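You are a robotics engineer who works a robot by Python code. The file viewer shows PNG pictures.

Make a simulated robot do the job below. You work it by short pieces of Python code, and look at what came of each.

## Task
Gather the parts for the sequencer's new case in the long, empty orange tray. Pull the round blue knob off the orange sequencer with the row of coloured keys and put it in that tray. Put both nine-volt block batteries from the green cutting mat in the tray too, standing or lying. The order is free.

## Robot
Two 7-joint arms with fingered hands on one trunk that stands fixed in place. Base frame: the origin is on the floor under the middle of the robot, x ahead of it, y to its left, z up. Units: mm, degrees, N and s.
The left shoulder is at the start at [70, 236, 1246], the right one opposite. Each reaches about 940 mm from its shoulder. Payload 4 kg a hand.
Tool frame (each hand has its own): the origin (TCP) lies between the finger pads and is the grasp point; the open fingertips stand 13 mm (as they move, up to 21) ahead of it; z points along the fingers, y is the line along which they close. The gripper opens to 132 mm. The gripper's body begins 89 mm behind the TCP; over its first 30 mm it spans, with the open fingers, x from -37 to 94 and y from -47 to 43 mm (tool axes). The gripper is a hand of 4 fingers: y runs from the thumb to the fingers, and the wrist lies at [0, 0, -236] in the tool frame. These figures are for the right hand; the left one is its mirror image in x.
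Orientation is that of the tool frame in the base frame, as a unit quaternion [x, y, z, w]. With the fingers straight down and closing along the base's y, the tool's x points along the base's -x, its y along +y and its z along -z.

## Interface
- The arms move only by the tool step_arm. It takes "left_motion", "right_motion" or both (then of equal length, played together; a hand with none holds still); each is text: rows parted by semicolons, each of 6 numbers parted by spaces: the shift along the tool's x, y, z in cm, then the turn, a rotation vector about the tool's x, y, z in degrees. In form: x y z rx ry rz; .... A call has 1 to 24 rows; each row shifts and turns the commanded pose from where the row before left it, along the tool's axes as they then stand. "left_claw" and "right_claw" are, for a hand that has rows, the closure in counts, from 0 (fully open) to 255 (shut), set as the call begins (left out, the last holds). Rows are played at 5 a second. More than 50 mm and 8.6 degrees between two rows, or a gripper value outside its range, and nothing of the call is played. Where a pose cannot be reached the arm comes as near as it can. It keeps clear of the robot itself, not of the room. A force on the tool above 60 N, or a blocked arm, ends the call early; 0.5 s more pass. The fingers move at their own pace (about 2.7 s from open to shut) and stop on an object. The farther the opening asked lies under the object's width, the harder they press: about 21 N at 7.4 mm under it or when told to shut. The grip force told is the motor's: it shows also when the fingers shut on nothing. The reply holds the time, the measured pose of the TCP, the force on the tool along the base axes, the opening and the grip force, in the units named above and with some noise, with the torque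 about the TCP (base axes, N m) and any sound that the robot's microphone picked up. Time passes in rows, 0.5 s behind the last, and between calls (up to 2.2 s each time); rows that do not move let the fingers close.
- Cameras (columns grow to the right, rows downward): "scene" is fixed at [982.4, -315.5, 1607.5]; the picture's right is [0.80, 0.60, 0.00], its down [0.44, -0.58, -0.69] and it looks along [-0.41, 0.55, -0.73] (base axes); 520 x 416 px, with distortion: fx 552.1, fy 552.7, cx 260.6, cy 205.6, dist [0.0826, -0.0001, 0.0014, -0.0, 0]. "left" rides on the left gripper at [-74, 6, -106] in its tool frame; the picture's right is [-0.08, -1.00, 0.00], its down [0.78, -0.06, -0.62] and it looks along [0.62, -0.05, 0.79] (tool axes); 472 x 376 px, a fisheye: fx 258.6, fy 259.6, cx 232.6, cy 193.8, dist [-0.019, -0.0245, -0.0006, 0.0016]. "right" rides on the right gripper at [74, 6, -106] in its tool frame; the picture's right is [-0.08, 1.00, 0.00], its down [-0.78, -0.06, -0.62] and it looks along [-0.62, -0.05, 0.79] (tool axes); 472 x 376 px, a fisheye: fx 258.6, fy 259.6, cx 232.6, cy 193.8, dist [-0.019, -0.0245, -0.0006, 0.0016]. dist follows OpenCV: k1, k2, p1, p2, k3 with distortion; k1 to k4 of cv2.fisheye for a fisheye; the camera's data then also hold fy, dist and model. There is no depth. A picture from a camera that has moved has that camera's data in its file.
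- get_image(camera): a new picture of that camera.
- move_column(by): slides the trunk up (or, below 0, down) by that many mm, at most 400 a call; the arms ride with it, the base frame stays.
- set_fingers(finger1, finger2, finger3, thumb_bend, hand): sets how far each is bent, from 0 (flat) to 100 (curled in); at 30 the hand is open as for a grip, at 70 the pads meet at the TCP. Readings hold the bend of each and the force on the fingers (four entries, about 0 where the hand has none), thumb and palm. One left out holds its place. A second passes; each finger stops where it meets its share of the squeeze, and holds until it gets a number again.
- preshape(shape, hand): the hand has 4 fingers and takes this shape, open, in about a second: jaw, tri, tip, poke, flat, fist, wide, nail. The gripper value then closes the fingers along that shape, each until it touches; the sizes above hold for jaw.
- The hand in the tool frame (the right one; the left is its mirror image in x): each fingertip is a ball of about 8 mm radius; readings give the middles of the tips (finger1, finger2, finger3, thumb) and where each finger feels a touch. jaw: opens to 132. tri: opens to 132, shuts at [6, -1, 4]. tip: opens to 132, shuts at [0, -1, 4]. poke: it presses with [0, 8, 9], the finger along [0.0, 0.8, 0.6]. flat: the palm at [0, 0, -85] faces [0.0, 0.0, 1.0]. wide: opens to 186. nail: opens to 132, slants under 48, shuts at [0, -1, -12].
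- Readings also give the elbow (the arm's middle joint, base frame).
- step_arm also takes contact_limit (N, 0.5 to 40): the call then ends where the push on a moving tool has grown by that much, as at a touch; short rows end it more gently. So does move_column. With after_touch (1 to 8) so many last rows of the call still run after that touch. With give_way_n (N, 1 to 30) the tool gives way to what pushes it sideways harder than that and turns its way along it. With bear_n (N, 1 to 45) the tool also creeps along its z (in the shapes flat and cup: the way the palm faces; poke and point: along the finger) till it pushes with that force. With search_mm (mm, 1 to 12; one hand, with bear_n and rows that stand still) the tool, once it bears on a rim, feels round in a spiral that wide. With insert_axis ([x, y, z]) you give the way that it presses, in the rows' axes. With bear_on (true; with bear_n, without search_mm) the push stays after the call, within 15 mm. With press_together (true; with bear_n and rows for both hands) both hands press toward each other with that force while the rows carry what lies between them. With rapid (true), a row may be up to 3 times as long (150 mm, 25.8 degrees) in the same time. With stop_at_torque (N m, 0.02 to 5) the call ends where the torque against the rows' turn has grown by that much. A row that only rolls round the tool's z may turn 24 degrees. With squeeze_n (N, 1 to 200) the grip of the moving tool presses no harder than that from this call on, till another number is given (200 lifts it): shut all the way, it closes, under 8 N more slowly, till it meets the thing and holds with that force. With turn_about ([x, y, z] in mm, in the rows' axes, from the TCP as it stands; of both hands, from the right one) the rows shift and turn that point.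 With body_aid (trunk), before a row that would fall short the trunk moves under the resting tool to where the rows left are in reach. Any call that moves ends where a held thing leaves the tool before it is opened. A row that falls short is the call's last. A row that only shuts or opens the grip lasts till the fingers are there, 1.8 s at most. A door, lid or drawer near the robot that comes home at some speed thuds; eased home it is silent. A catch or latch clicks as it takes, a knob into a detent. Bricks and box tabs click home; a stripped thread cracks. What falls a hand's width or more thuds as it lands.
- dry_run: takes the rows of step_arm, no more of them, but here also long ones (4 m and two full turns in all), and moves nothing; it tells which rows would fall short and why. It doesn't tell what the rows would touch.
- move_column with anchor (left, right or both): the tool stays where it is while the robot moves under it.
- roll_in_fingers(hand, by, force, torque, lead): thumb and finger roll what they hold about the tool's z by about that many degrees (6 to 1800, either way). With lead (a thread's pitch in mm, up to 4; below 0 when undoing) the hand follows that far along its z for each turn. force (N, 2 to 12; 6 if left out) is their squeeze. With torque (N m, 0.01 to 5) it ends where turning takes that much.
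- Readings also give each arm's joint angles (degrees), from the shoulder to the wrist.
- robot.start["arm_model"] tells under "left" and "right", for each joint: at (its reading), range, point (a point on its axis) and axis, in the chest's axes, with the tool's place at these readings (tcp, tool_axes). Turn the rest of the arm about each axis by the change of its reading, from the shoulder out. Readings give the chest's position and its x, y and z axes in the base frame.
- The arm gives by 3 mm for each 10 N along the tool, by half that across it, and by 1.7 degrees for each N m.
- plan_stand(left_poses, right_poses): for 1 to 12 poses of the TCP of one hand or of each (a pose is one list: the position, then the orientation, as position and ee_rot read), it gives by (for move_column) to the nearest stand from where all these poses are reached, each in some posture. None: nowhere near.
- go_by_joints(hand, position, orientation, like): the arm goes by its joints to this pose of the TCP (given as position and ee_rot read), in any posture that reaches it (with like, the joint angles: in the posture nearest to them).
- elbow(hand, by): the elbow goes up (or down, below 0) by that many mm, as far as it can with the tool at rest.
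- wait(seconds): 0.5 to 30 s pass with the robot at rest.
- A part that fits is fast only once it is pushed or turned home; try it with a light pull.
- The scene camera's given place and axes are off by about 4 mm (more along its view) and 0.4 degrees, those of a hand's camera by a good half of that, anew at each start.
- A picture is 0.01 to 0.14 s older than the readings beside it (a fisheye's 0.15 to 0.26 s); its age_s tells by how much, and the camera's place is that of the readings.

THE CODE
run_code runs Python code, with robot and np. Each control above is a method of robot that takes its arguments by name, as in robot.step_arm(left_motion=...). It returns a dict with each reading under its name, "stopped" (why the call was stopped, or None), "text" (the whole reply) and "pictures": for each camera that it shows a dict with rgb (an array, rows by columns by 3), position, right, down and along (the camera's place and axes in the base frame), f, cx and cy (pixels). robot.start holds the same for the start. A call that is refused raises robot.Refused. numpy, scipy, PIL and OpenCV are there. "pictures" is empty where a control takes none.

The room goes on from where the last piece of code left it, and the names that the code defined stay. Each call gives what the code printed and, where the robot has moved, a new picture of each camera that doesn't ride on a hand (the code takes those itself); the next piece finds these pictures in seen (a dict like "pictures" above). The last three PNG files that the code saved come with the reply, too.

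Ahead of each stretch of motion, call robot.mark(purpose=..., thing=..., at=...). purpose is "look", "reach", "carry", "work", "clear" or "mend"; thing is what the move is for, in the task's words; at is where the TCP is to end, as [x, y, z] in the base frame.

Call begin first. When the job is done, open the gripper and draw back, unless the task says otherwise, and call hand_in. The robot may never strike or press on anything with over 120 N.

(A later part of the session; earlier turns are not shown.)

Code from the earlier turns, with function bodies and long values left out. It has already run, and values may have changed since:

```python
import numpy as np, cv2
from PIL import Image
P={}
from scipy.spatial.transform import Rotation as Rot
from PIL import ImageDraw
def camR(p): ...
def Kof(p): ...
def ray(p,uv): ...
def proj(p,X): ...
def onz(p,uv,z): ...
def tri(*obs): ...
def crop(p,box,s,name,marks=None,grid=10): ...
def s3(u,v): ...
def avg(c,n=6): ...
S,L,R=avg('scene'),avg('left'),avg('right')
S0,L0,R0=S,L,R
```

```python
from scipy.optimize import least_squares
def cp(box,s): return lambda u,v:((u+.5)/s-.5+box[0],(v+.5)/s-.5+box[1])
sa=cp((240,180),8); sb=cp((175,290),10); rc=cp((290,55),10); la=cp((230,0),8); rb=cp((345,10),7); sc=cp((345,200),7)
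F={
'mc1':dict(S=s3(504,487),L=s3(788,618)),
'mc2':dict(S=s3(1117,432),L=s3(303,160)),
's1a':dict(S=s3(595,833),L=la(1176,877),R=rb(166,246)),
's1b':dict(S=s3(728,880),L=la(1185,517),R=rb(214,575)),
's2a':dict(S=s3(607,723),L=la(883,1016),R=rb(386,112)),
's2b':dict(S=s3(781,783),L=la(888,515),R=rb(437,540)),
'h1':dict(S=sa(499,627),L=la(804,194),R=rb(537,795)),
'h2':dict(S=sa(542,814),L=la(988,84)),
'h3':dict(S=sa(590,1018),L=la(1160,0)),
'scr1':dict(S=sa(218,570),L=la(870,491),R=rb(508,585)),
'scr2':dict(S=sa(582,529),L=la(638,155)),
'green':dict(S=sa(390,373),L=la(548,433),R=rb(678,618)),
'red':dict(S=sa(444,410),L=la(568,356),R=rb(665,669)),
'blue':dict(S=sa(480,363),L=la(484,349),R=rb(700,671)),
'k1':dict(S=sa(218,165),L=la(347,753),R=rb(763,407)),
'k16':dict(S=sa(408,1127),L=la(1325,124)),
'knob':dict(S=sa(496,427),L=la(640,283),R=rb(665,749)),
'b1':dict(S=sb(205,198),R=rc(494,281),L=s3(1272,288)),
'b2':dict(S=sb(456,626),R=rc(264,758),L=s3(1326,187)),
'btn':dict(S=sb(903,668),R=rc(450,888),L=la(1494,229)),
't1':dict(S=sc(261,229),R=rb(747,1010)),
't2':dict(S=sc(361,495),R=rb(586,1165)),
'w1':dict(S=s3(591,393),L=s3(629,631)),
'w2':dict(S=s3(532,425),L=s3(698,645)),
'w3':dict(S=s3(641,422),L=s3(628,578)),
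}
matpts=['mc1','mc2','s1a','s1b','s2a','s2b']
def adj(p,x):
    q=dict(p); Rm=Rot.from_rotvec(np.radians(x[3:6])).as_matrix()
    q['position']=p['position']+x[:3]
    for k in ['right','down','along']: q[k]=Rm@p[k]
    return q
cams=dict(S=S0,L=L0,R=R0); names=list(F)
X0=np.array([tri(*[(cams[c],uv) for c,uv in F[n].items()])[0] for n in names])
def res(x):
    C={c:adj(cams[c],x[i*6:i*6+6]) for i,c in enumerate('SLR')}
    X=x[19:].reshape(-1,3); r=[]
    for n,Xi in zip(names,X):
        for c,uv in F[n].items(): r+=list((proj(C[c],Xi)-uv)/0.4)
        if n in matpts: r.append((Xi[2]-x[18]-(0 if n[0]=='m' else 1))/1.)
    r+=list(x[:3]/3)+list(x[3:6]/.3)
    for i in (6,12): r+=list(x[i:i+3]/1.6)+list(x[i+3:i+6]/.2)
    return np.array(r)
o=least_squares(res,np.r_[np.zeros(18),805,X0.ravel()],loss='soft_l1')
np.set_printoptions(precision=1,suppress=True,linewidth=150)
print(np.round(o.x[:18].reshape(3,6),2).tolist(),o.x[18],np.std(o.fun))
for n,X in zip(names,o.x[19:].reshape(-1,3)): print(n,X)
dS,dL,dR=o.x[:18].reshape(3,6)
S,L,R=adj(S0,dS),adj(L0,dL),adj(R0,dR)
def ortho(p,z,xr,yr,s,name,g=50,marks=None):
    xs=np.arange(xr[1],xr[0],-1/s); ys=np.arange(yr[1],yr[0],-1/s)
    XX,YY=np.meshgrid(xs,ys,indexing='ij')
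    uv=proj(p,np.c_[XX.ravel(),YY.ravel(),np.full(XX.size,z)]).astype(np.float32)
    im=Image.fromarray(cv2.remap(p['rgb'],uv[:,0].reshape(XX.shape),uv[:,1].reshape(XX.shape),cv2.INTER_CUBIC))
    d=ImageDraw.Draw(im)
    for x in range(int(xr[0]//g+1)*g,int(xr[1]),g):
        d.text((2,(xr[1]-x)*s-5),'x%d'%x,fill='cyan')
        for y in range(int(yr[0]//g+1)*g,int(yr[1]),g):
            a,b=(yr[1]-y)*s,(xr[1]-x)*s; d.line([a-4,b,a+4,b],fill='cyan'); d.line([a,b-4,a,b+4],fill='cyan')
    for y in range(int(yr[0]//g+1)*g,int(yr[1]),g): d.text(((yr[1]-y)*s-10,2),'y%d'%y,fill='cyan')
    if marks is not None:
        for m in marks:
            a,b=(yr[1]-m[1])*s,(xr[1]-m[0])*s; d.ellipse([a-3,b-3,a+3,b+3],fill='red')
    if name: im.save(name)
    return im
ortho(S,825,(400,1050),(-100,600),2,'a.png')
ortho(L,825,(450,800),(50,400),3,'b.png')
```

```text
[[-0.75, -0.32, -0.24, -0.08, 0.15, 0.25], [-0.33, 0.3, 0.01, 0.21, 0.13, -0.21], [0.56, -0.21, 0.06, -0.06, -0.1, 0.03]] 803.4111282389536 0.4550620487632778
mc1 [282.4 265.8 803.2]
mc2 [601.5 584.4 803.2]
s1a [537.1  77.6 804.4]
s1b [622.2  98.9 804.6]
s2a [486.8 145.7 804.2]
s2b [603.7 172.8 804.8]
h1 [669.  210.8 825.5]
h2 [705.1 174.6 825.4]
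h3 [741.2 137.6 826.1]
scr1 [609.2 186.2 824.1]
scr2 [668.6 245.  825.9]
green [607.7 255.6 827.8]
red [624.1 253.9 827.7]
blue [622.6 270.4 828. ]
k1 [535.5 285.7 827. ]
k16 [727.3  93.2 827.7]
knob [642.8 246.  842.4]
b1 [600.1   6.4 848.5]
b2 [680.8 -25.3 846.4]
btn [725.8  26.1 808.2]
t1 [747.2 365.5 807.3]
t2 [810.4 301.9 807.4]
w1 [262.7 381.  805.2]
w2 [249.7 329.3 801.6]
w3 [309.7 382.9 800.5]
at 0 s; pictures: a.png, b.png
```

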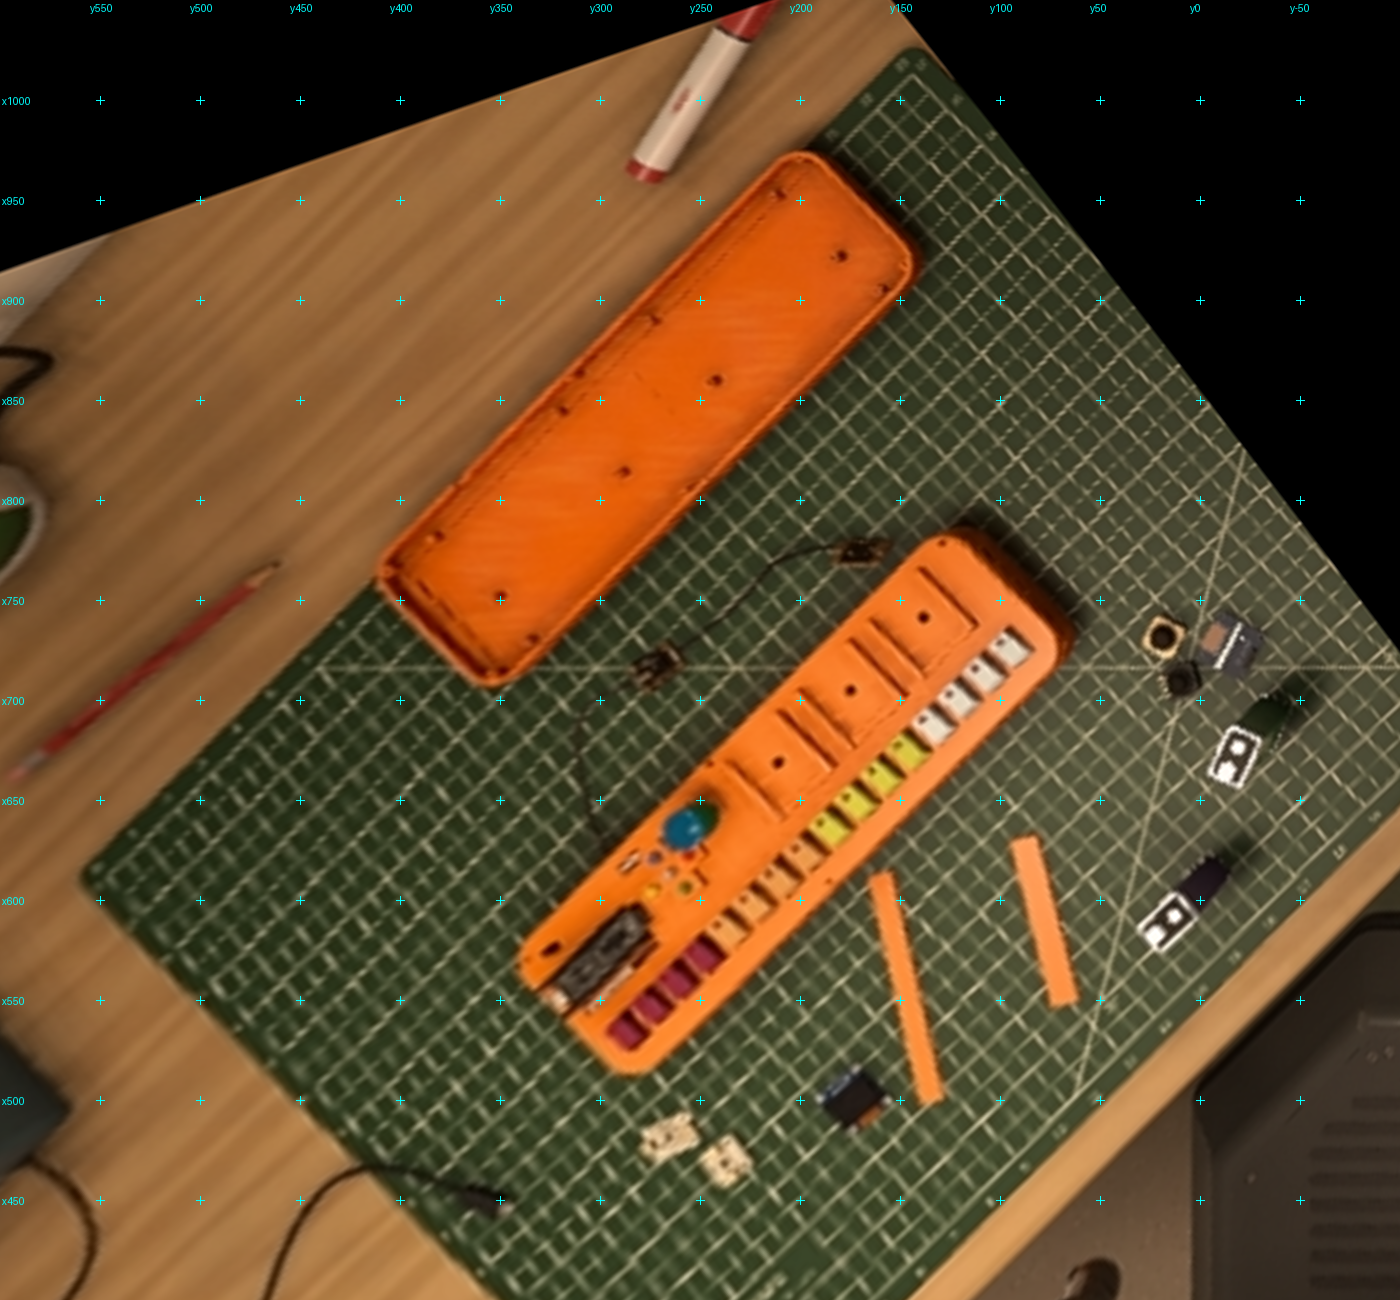

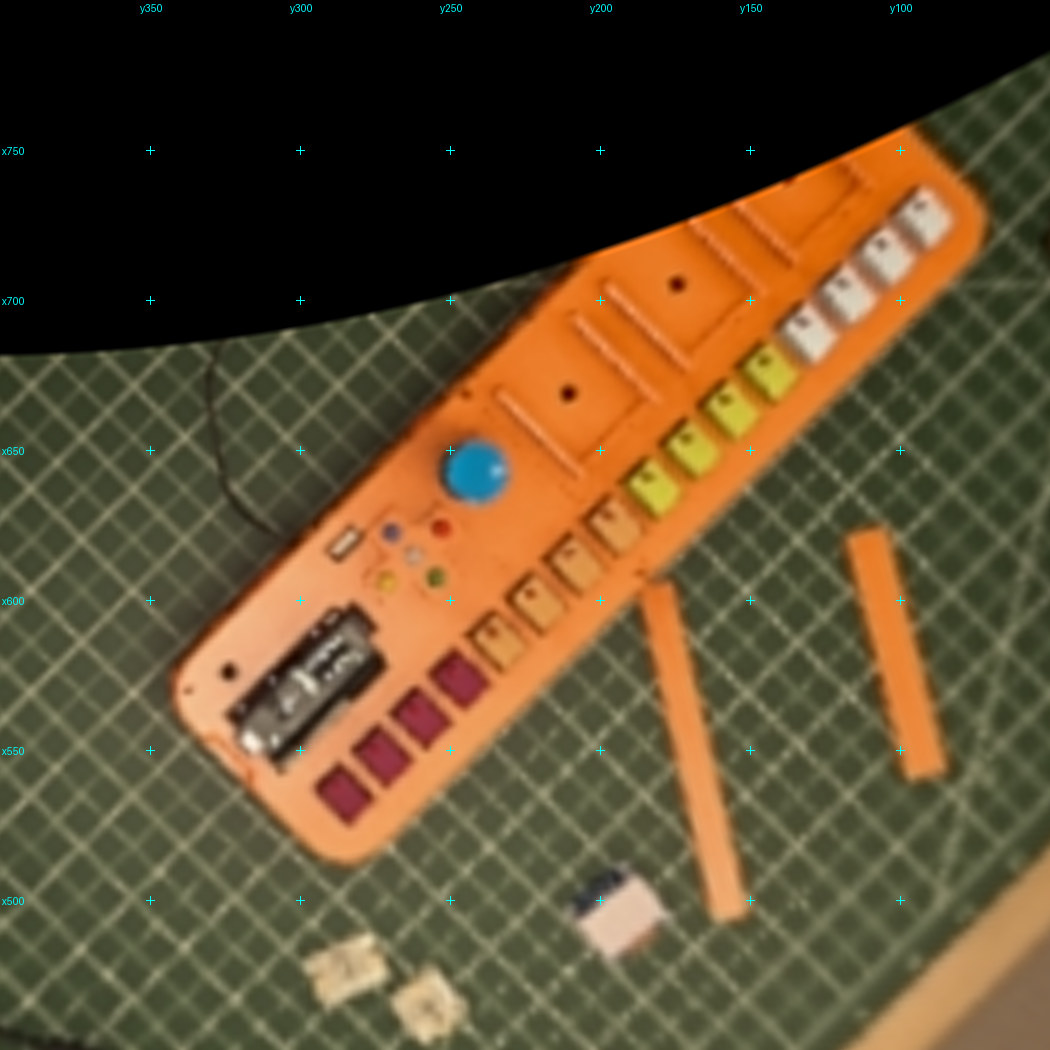

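```python
AM=robot.start['arm_model']
st=robot.start
def fk(h,q,chest=None,pts=False):
    m=AM[h]; Rm=np.eye(3); t=np.zeros(3); P_=[]
    for i in range(7):
        a=np.array(m['axis'][i]); a=a/np.linalg.norm(a); p=np.array(m['point'][i])
        P_.append(Rm@p+t)
        Ri=Rot.from_rotvec(a*np.radians(q[i]-m['at'][i])).as_matrix()
        t=t+Rm@(p-Ri@p); Rm=Rm@Ri
    pos=Rm@np.array(m['tcp'])+t; ax=Rm@np.array(m['tool_axes']).T
    c=np.array(st['chest position'] if chest is None else chest); C=np.array(st['chest axes']).T
    if pts: return c+C@pos,C@ax,[c+C@p for p in P_]
    return c+C@pos,C@ax
for h in ['left','right']:
    print(fk(h,st[h+'_joint angles'],pts=True),st[h+'_position'])
def ori(yaw,tilt=0,tdir=None):
    # yaw about base z from the start orientation; fingers lean toward azimuth tdir by tilt
    R0_=Rot.from_euler('z',yaw,degrees=True)*Rot.from_quat([0,1,0,0])
    if tdir is None: tdir=yaw
    ax=np.array([np.sin(np.radians(tdir)),-np.cos(np.radians(tdir)),0])
    return Rot.from_rotvec(ax*np.radians(tilt))*R0_
print(np.round(ori(-45,25).as_matrix(),2).tolist())
def ik(h,pos,Rt,q0,dz=0,w=0.02):
    rg=np.array(AM[h]['range']); ch=np.array(st['chest position'])+[0,0,dz]
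    def f(q):
        p,A=fk(h,q,ch)
        return np.r_[p-pos,np.degrees(Rot.from_matrix(A@Rt.as_matrix().T).as_rotvec())*4,w*(q-q0)]
    q0=np.clip(q0,rg[:,0]+.01,rg[:,1]-.01)
    o=least_squares(f,q0,bounds=(rg[:,0],rg[:,1]))
    return o.x,np.linalg.norm(o.fun[:3]),np.linalg.norm(o.fun[3:6])/4,fk(h,o.x,ch,True)[2][3]
qL=np.array(st['left_joint angles']);qR=np.array(st['right_joint angles'])
for dz in [0,-100,-200]:
    print('dz',dz)
    for nm,pos,Rt in [('knob',[643,246,838],ori(-45,25)),('b1',[600,6,838],ori(-45,25)),('b2',[681,-25,838],ori(-25,25)),('t1',[765,355,818],ori(0,25)),('t2',[800,320,840],ori(0,25)),('t3',[830,290,840],ori(0,25)),('t3b',[830,290,840],ori(0,35))]:
        print(nm,*[np.round(v,1) for v in ik('left',np.array(pos),Rt,qL,dz)])
    for nm,pos,Rt in [('holdA',[690,185,838],ori(135,30,45)),('holdB',[690,185,838],ori(-45,30,45)),('holdC',[690,185,838],ori(135,40,45))]:
        print(nm,*[np.round(v,1) for v in ik('right',np.array(pos),Rt,qR,dz)])
b=onz(S,s3(1325,370),815); print('lamp',b,[proj(S,[b[0],b[1],z])*3 for z in (900,1000,1100,1200)])
print('spray',onz(S,s3(1380,500),803))
```

```text
(array([ 568.5,  351.6, 1126.4]), array([[-1., -0.,  0.],
       [-0.,  1.,  0.],
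       [-0.,  0., -1.]]), [array([  70.1,  163. , 1245.5]), array([  70.1,  236.2, 1245.5]), array([ 127.7,  301. , 1303.4]), array([ 287.3,  433.9, 1433.6]), array([ 542.7,  314.4, 1427.3]), array([ 567.6,  351.4, 1362.7]), array([ 567.8,  351.4, 1307.7])]) [572.9, 352.1, 1123.4]
(array([ 580.7, -149.8, 1109.5]), array([[-1., -0.,  0.],
       [-0.,  1., -0.],
       [-0., -0., -1.]]), [array([  70.3, -161.5, 1245.5]), array([  70.3, -234.8, 1245.5]), array([ 151. , -272.6, 1299.6]), array([ 354.8, -334.3, 1421. ]), array([ 545.2, -126.4, 1412.2]), array([ 580.2, -149.7, 1345.8]), array([ 580.3, -149.8, 1290.9])]) [584.2, -149.6, 1108.7]
[[-0.64, 0.71, 0.3], [0.64, 0.71, -0.3], [-0.42, 0.0, -0.91]]
dz 0
knob [ 104.8   40.  -140.5   88.9  -24.     9.6 -172. ] 0.0 0.0 [ 345.9  444.3 1293.5]
b1 [  97.5   17.8 -124.7   93.   -35.6   -6.9 -150.7] 0.0 0.0 [ 408.1  318.  1272.2]
b2 [  94.5    4.2 -123.8   71.2  -41.7   -3.4 -133.6] 0.0 0.0 [ 418.7  235.5 1255.4]
t1 [  91.2   30.6 -129.9   55.4  -35.1    7.8 -143.3] 0.0 0.0 [ 381.5  392.6 1231.7]
t2 [  90.5   22.1 -130.    44.5  -37.8   13.5 -142.4] 0.0 0.0 [ 401.   345.  1228.2]
t3 [  86.3   10.7 -138.3   26.7  -34.8   25.2 -137.5] 0.0 0.0 [ 413.   280.1 1199.6]
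t3b [  88.8   22.2 -128.3   48.4  -29.6    2.3 -140. ] 0.0 0.0 [ 400.4  345.1 1219. ]
holdA [  95.   -20.6 -147.    49.5  -17.6   16.1  -38.7] 0.0 0.0 [ 390.6  -96.7 1247.1]
holdB [  80.4  -12.7 -104.4   40.5  -45.4   -2.3  100. ] 0.0 0.0 [ 396.5 -128.9 1182.1]
holdC [  96.2  -15.9 -147.    60.3   -9.2    0.6  -38.5] 0.0 0.0 [ 400.6 -123.  1255.1]
dz -100
knob [ 114.8   44.8 -134.1   94.4  -37.    13.2 -172. ] 0.0 0.0 [ 317.4  465.  1235.8]
b1 [ 108.    20.7 -119.8   99.   -43.5   -0.7 -145.8] 0.0 0.0 [ 393.1  333.5 1233.9]
b2 [ 104.9    6.7 -119.7   77.5  -48.7    1.6 -130.4] 0.0 0.0 [ 410.5  249.9 1220. ]
t1 [ 103.2   33.9 -129.9   63.6  -43.4    9.6 -142.5] 0.0 0.0 [ 368.3  410.1 1194.9]
t2 [ 102.1   25.2 -129.7   52.6  -45.6   15.2 -142.1] 0.0 0.0 [ 391.6  362.4 1193.7]
t3 [  98.4   15.5 -133.    38.2  -44.7   22.8 -141.2] 0.0 0.0 [ 410.4  307.1 1174.2]
t3b [ 100.5   25.9 -127.7   57.6  -37.6    3.5 -138.7] 0.0 0.0 [ 391.5  365.5 1185.4]
holdA [ 108.5  -17.6 -141.7   59.2  -20.4   19.5  -36. ] 0.0 0.0 [ 386.6 -111.2 1225.3]
holdB [  91.    -9.3 -101.2   50.   -53.    -0.3  106.8] 0.0 0.0 [ 408.1 -148.  1145.4]
holdC [ 108.9  -12.1 -140.3   69.9  -14.2    3.7  -36.7] 0.0 0.0 [ 395.4 -142.1 1231.3]
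dz -200
knob [ 123.5   46.4 -128.    95.   -48.9   19.7 -171.8] 0.0 0.0 [ 295.6  470.7 1171.3]
b1 [ 117.8   22.1 -115.1  100.3  -50.2    8.5 -143. ] 0.0 0.0 [ 370.4  340.9 1188.7]
b2 [ 114.5    7.6 -116.2   78.5  -54.8    9.6 -129.6] 0.0 0.0 [ 392.6  254.3 1177. ]
t1 [ 113.5   34.  -129.8   65.1  -51.7   14.8 -143.3] 0.0 0.0 [ 354.4  410.5 1147.5]
t2 [ 111.7   24.4 -130.4   52.7  -53.    21.2 -143.4] 0.0 0.0 [ 380.7  358.1 1147.1]
t3 [ 107.9   14.6 -135.3   38.8  -50.9   29.5 -142.2] 0.0 0.0 [ 402.1  302.4 1129.3]
t3b [ 110.3   26.2 -127.1   59.3  -45.4    8.5 -138.8] 0.0 0.0 [ 379.3  367.2 1139.8]
holdA [ 118.5  -15.2 -136.3   61.8  -24.8   26.4  -35.9] 0.0 0.0 [ 370.6 -122.9 1183.1]
holdB [101.2  -9.3 -98.8  51.  -59.7   6.  110.1] 0.0 0.0 [ 402.6 -148.  1106.2]
holdC [ 118.5   -8.5 -133.2   73.3  -20.5    9.9  -36.7] 0.0 0.0 [ 379.6 -161.  1188.7]
lamp [696.5 727.5 815. ] [array([1352.9,  274.2]), array([1391.7,  148.3]), array([1437. ,    3.2]), array([1490.6, -166.6])]
spray [785.9 630.5 803. ]
at 0 s; pictures: none, as the robot has not moved
```

```python
from scipy.spatial.transform import Slerp
from scipy.interpolate import CubicSpline
CMD={h:(np.array(st[h+'_position'],float),Rot.from_quat(st[h+'_ee_rot'])) for h in ['left','right']}
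def rows_from(start,poses):
    p,Rr=start; out=[]
    for q,Q in poses:
        d=Rr.inv().apply(np.array(q)-p)/10; w=np.degrees((Rr.inv()*Q).as_rotvec())
        out.append(np.r_[d,w]); p,Rr=np.array(q,float),Q
    return out
def txt(rows): return '; '.join(' '.join('%.3f'%v for v in r) for r in rows)
def ease(n,k=0.7):
    t=np.arange(1,n+1)/n; return (1-k)*t+k*(0.5-0.5*np.cos(np.pi*t))
def bez(ctrl,R0_,R1_,n,k=0.7,rs=(0,1)):
    from math import comb
    C=np.array(ctrl,float); m=len(C)-1; tt=np.linspace(0,1,400)
    B=sum(comb(m,i)*((1-tt)**(m-i)*tt**i)[:,None]*C[i] for i in range(m+1))
    s=np.r_[0,np.cumsum(np.linalg.norm(np.diff(B,axis=0),axis=1))]; s/=max(s[-1],1e-9)
    sl=Slerp([0,1],Rot.concatenate([R0_,R1_])); out=[]
    for e in ease(n,k):
        out.append((np.array([np.interp(e,s,B[:,j]) for j in range(3)]),sl(float(np.clip((e-rs[0])/(rs[1]-rs[0]),0,1)))))
    return out
def chk(rows): r=np.array(rows); return len(r),round(np.linalg.norm(r[:,:3],axis=1).max()*10,1),round(np.linalg.norm(r[:,3:],axis=1).max(),1)
def show(r,hs=('left','right')):
    print('t',r['t'],'stopped',r['stopped'],'chest',r.get('chest position'))
    for h in hs:
        print(h,r[h+'_position'],'cmd',CMD[h][0],'rot err',np.degrees((Rot.from_quat(r[h+'_ee_rot'])*CMD[h][1].inv()).as_rotvec()),'F',r[h+'_wrist_force'],'gap',r[h+'_finger_gap'],'grip',r[h+'_gripper_force'])
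        print('   tips',r[h+'_fingertips'],'ff',r[h+'_finger forces'],'q',r[h+'_joint angles'])
    for l in r['text'].split('\n'):
        if not l.startswith(('left_','right_','t:','chest','trunk')) or 'touch' in l: print('  >',l)
def go(left=None,right=None,**kw):
    a={}
    for h,ps in (('left',left),('right',right)):
        if ps is not None: a[h+'_motion']=txt(rows_from(CMD[h],ps))
    r=robot.step_arm(**a,**kw)
    for h,ps in (('left',left),('right',right)):
        if ps is not None:
            CMD[h]=(np.array(ps[-1][0],float),ps[-1][1]) if not r['stopped'] else (np.array(r[h+'_position'],float),Rot.from_quat(r[h+'_ee_rot']))
    global last; last=r
    return r
def dry(left=None,right=None,start=None):
    a={}
    for h,ps in (('left',left),('right',right)):
        if ps is not None: rr=rows_from(CMD[h],ps); print(h,chk(rr)); a[h+'_motion']=txt(rr)
    print(robot.dry_run(**a)['text'])
RK=ori(-20,25); RH=ori(0,30,55)
KN=np.array([643.3,245.5,843]); HP=np.array([705,180,841.])
pl=bez([CMD['left'][0],[625,270,990],[643,246,895]],CMD['left'][1],RK,12)
pr=bez([CMD['right'][0],[690,130,1000],HP+[0,0,35]],CMD['right'][1],RH,12)
dry(pl+[(KN-[0,0,8],RK)],pr+[(HP-[0,0,8],RH)])
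print(ik('left',KN,RK,qL)); print(ik('right',HP,RH,qR))
```

```text
left (13, np.float64(60.0), np.float64(3.7))
right (13, np.float64(49.8), np.float64(3.5))
every row is in reach
left fingertips at the last pose, as now bent (base frame): [[689.0, 306.0, 842.0], [670.0, 313.0, 832.0], [650.0, 320.0, 822.0], [618.0, 172.0, 833.0]]
right fingertips at the last pose, as now bent (base frame): [[679.0, 249.0, 852.0], [701.0, 248.0, 858.0], [723.0, 246.0, 865.0], [710.0, 112.0, 798.0]]
(array([ 102.1,   41.5, -131.7,   94.7,  -34.6,   -6.9, -148.3]), np.float64(0.00462355401056627), np.float64(0.002749554300321717), array([ 343.9,  449. , 1282.9]))
(array([  83.3,  -15.6, -117.6,   33.3,  -38.4,   15.7,   62.8]), np.float64(0.02242853842457283), np.float64(0.0034077469508124046), array([ 393.4, -114.3, 1193. ]))
at 0 s; pictures: scene
```

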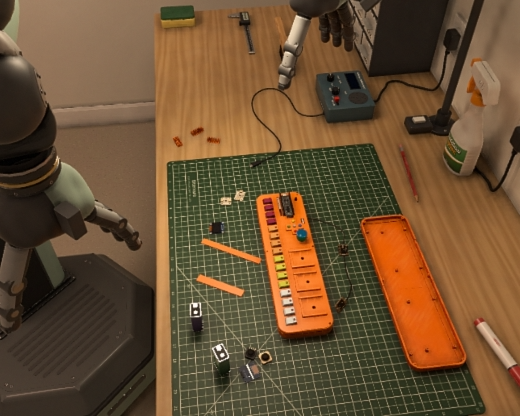

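```python
robot.mark(purpose='reach',thing='round blue knob (left hand), orange sequencer to hold it down (right hand)',at=[643,246,890])
r=robot.preshape(shape='tip',hand='left'); show(r,['left'])
pl=bez([CMD['left'][0],[630,262,990],[643,246,890]],CMD['left'][1],RK,14)
pr=bez([CMD['right'][0],[695,150,1000],HP+[0,0,25]],CMD['right'][1],RH,14)
r=go(pl,pr,left_claw=165,right_claw=255); show(r)
L1=avg('left'); S1=avg('scene'); R1=avg('right')
crop(L1,(0,0,472,376),3,'a.png',grid=50); crop(S1,(100,50,420,380),4,'b.png',grid=50); crop(R1,(0,0,472,376),3,'c.png',grid=50)
```

```text
t 0.9 stopped None chest [5.2, 1.6, 1245.2]
left [572.8, 352.0, 1123.6] cmd [ 572.9  352.1 1123.4] rot err [-0.1  0.1  0. ] F [0.0, -0.8, 0.7] gap 131.8 grip 0.1
   tips [[-22.4, 99.0, -8.1], [0.6, 73.9, 4.4], [23.5, 98.5, -8.7], [0.8, -75.7, 2.5]] ff [0.1, 0.1, 0.1, 0.0, 0.0, 0.0] q [135.1, 38.4, -132.4, 83.4, -83.8, 34.6, -146.1]
t 5.0 stopped None chest [6.3, 1.6, 1244.9]
left [642.3, 245.7, 890.6] cmd [643. 246. 890.] rot err [0.2 0.  0.1] F [0.5, -0.5, 0.1] gap 46.9 grip 0.1
   tips [[-23.5, 103.1, -11.1], [-0.3, 31.2, 4.7], [23.2, 103.5, -11.2], [0.1, -33.3, 3.9]] ff [0.1, 0.0, 0.0, 0.0, 0.0, 0.1] q [105.8, 45.0, -126.3, 99.0, -42.6, -6.6, -147.7]
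right [705.9, 176.7, 866.7] cmd [705. 180. 866.] rot err [-0.   0.   0.1] F [0.2, -0.4, -0.7] gap 29.3 grip 0.0
   tips [[22.8, 19.7, 4.8], [0.4, 18.8, 4.5], [-23.6, 19.4, 5.3], [0.5, -28.4, 4.4]] ff [0.0, 0.0, 0.0, 0.0, 0.0, 0.0] q [88.5, -12.5, -118.7, 41.9, -37.9, 15.3, 67.8]
  > left joints allow a turn about the tool's z of: [30.0, -340.0]
  > right joints allow a turn about the tool's z of: [190.0, -260.0]
at 6 s; pictures: scene, a.png, b.png, c.png
```

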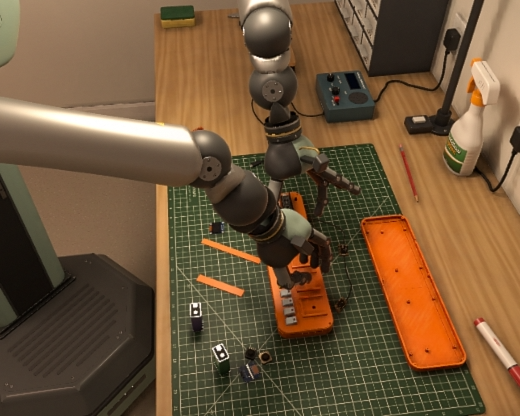

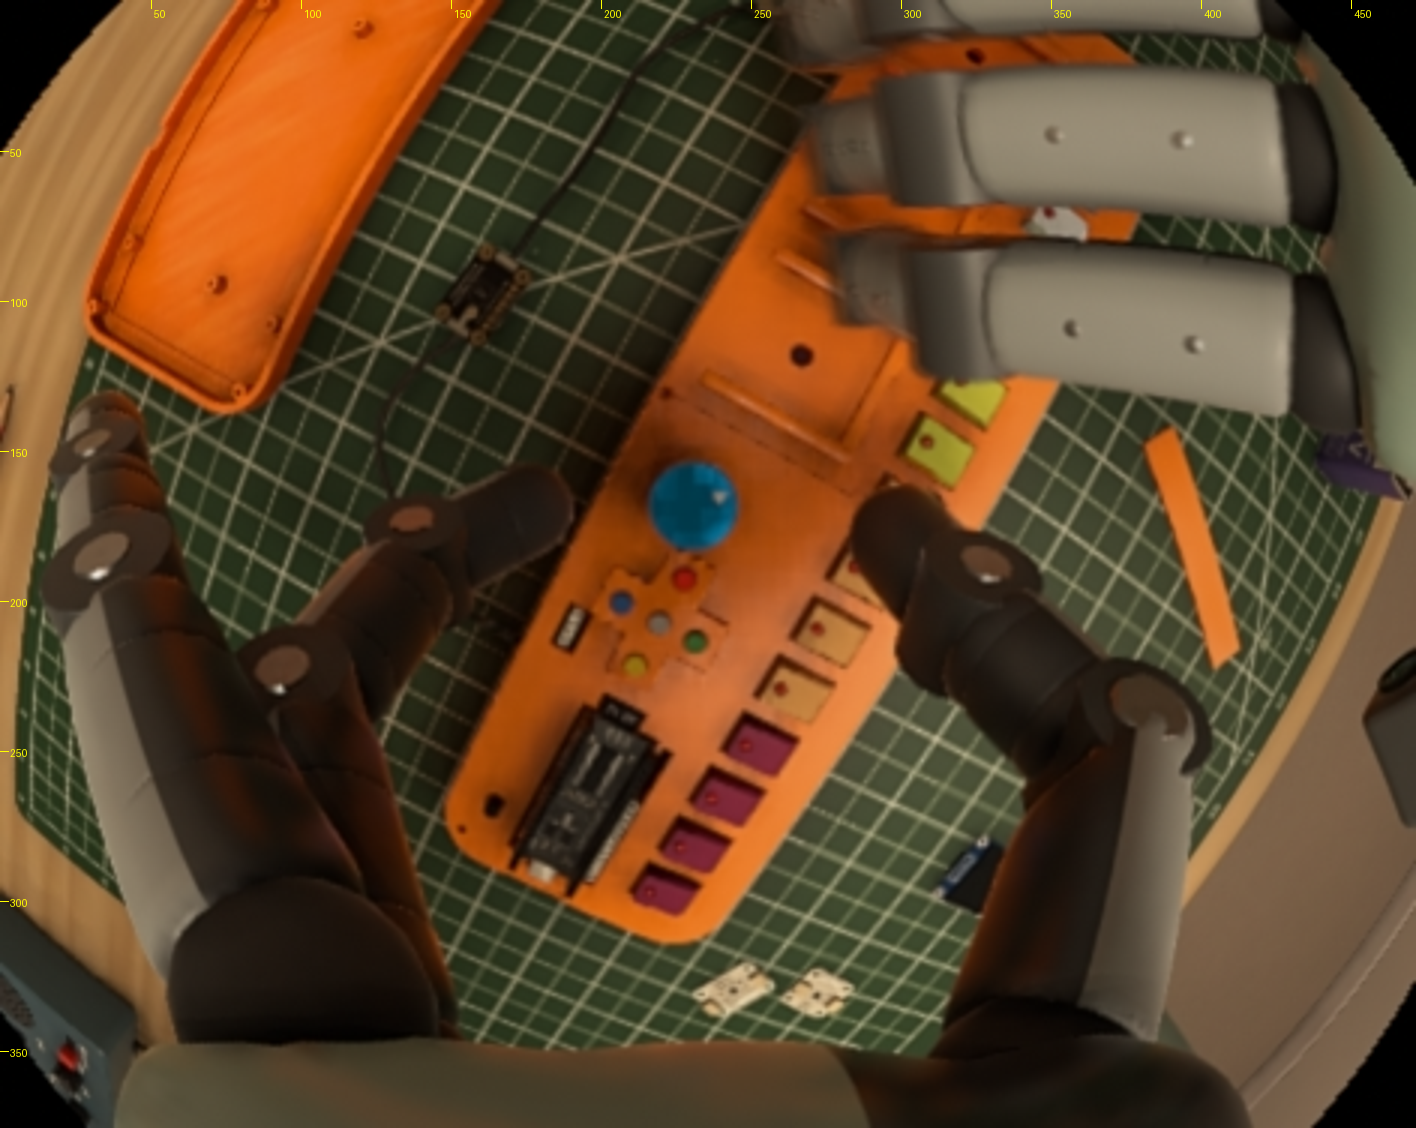

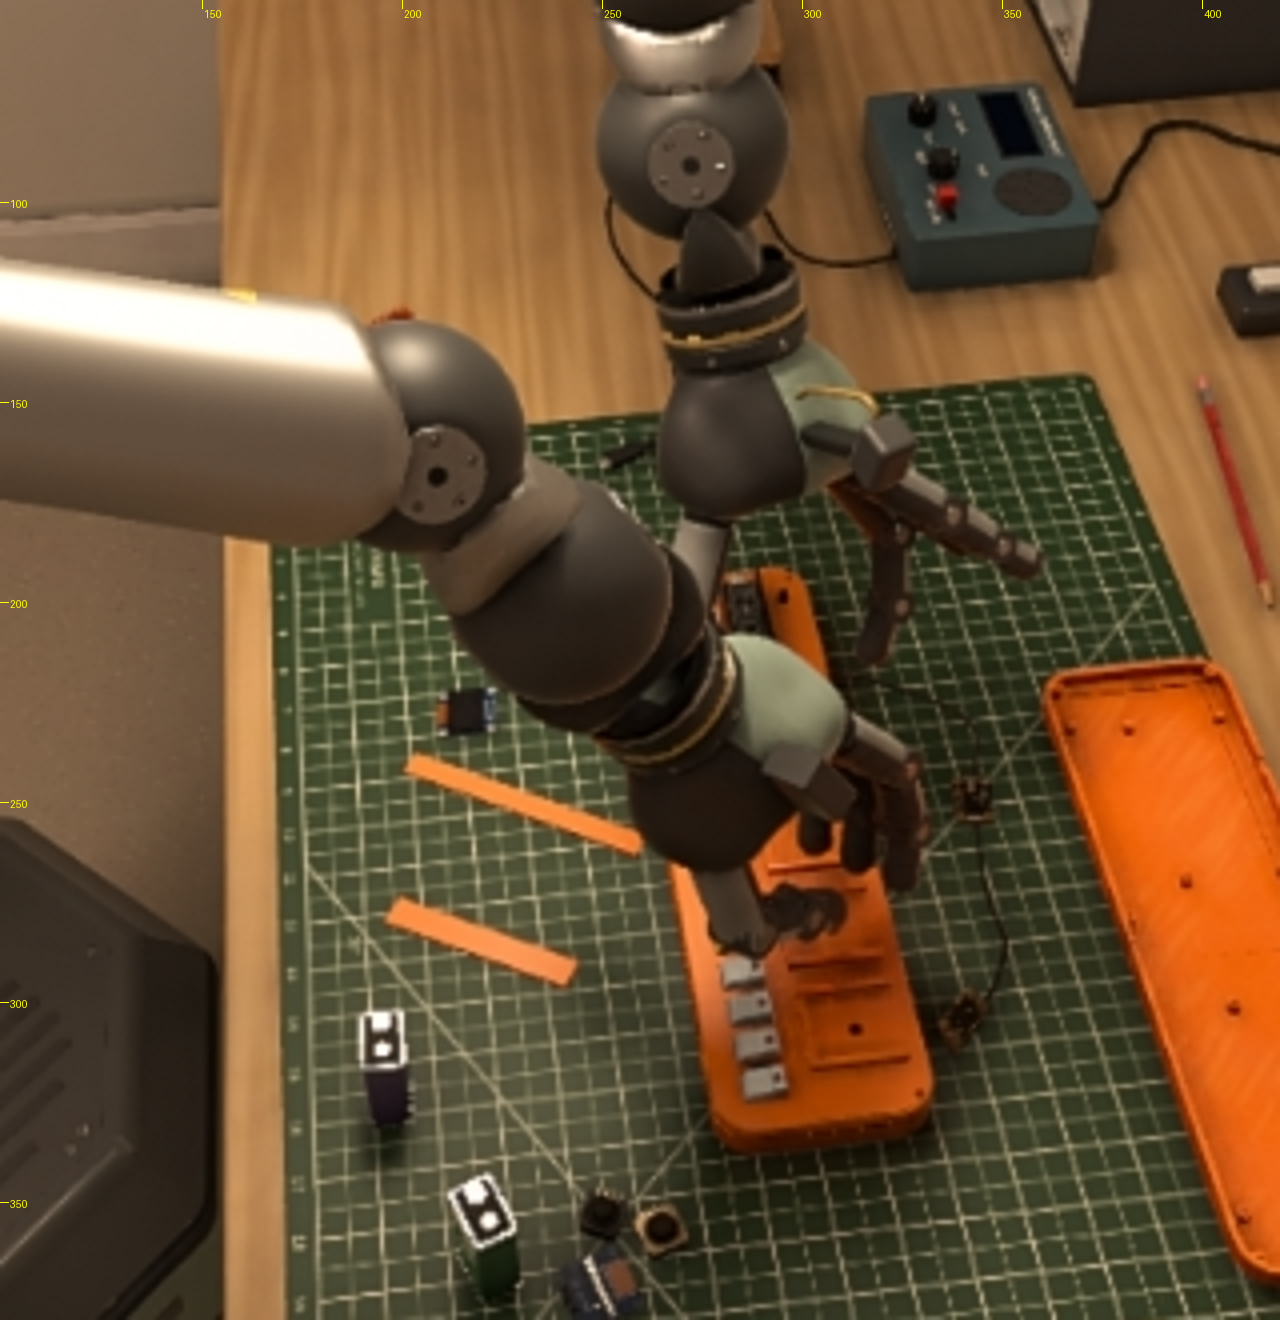

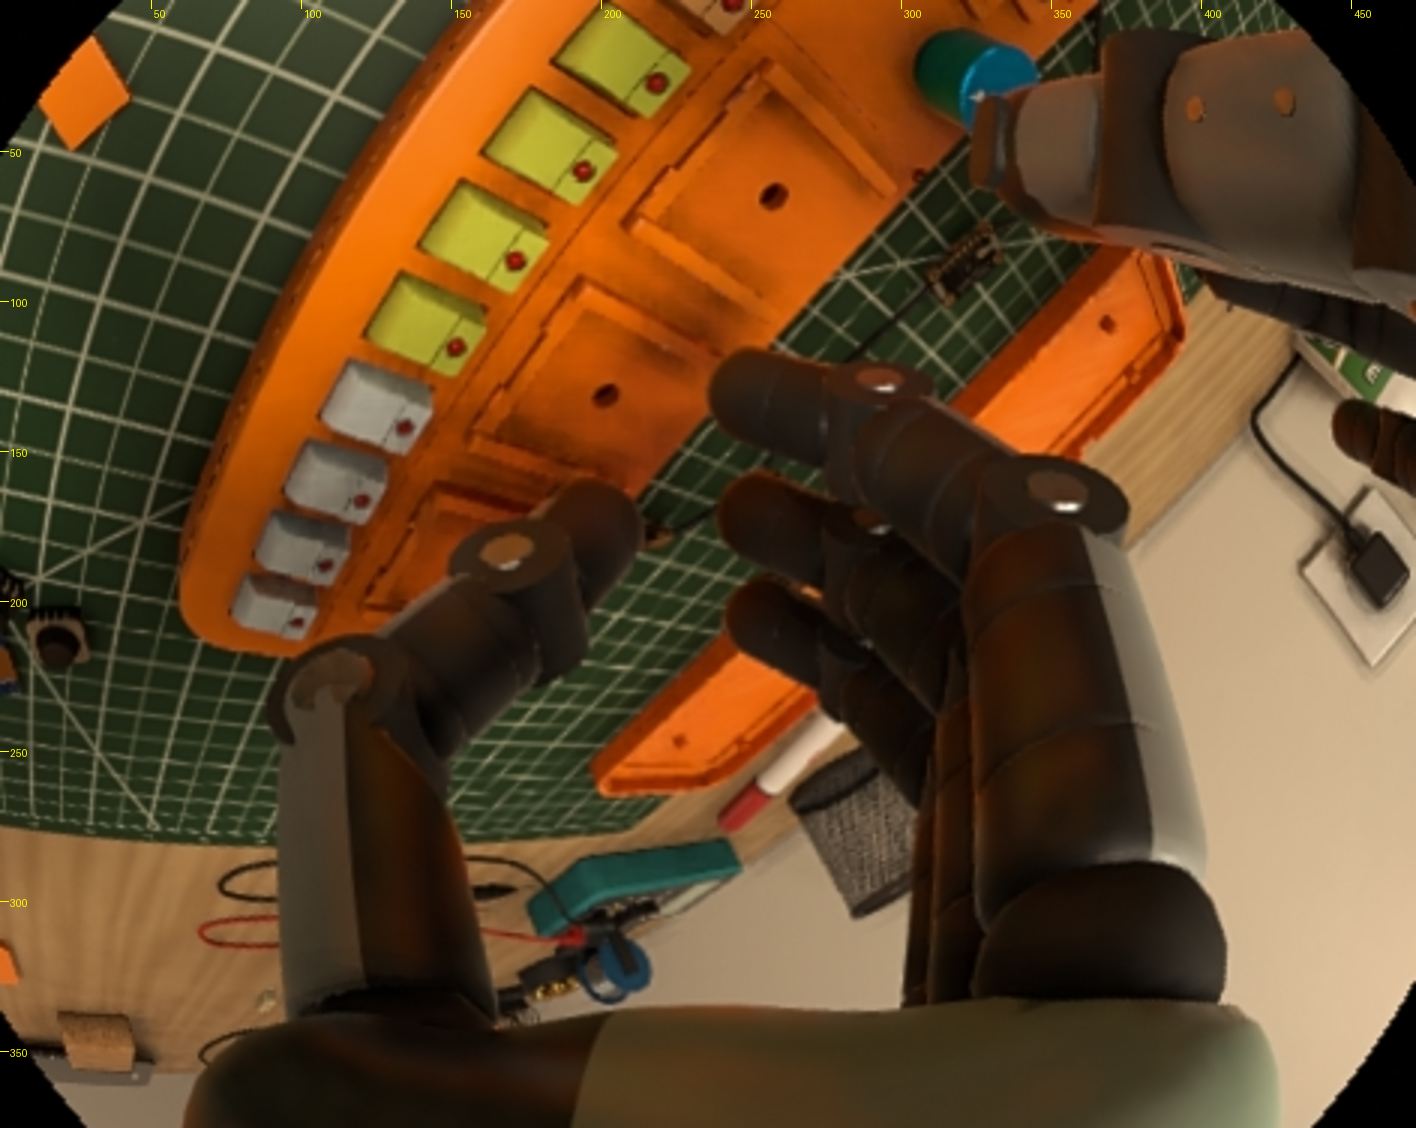

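```python
r=robot.get_image(camera='right'); print(r['text'])
R1=avg('right',3); L1=avg('left',3)
crop(R1,(60,0,400,260),4,'a.png',grid=20); crop(L1,(170,90,330,240),8,'b.png')
def intool(h,p,uv,xplane,pos,Rt):
    o=Rt.inv().apply(p['position']-pos); d=Rt.inv().apply(ray(p,uv)); return o+d*(xplane-o[0])/d[0]
pos=np.array(last['right_position']); Rt=Rot.from_quat(last['right_ee_rot'])
for nm,uv,xp in [('f1 tip',s3(752,392),23),('f1 dip',s3(880,378),32),('f1 pip',s3(1058,490),34),('th tip',s3(598,520),0),('th dip',s3(507,550),10),('th pip',s3(335,680),11)]:
    print(nm,intool('right',R1,uv,xp,pos,Rt))
```

```text
taken
f1 tip [23.  10.8  6. ]
f1 dip [ 32.   27.5 -11.4]
f1 pip [ 34.   39.5 -44.4]
th tip [  0.  -17.3   7.5]
th dip [ 10.  -27.3 -14.3]
th pip [ 11.  -45.6 -42.1]
at 6 s; pictures: a.png, b.png
```

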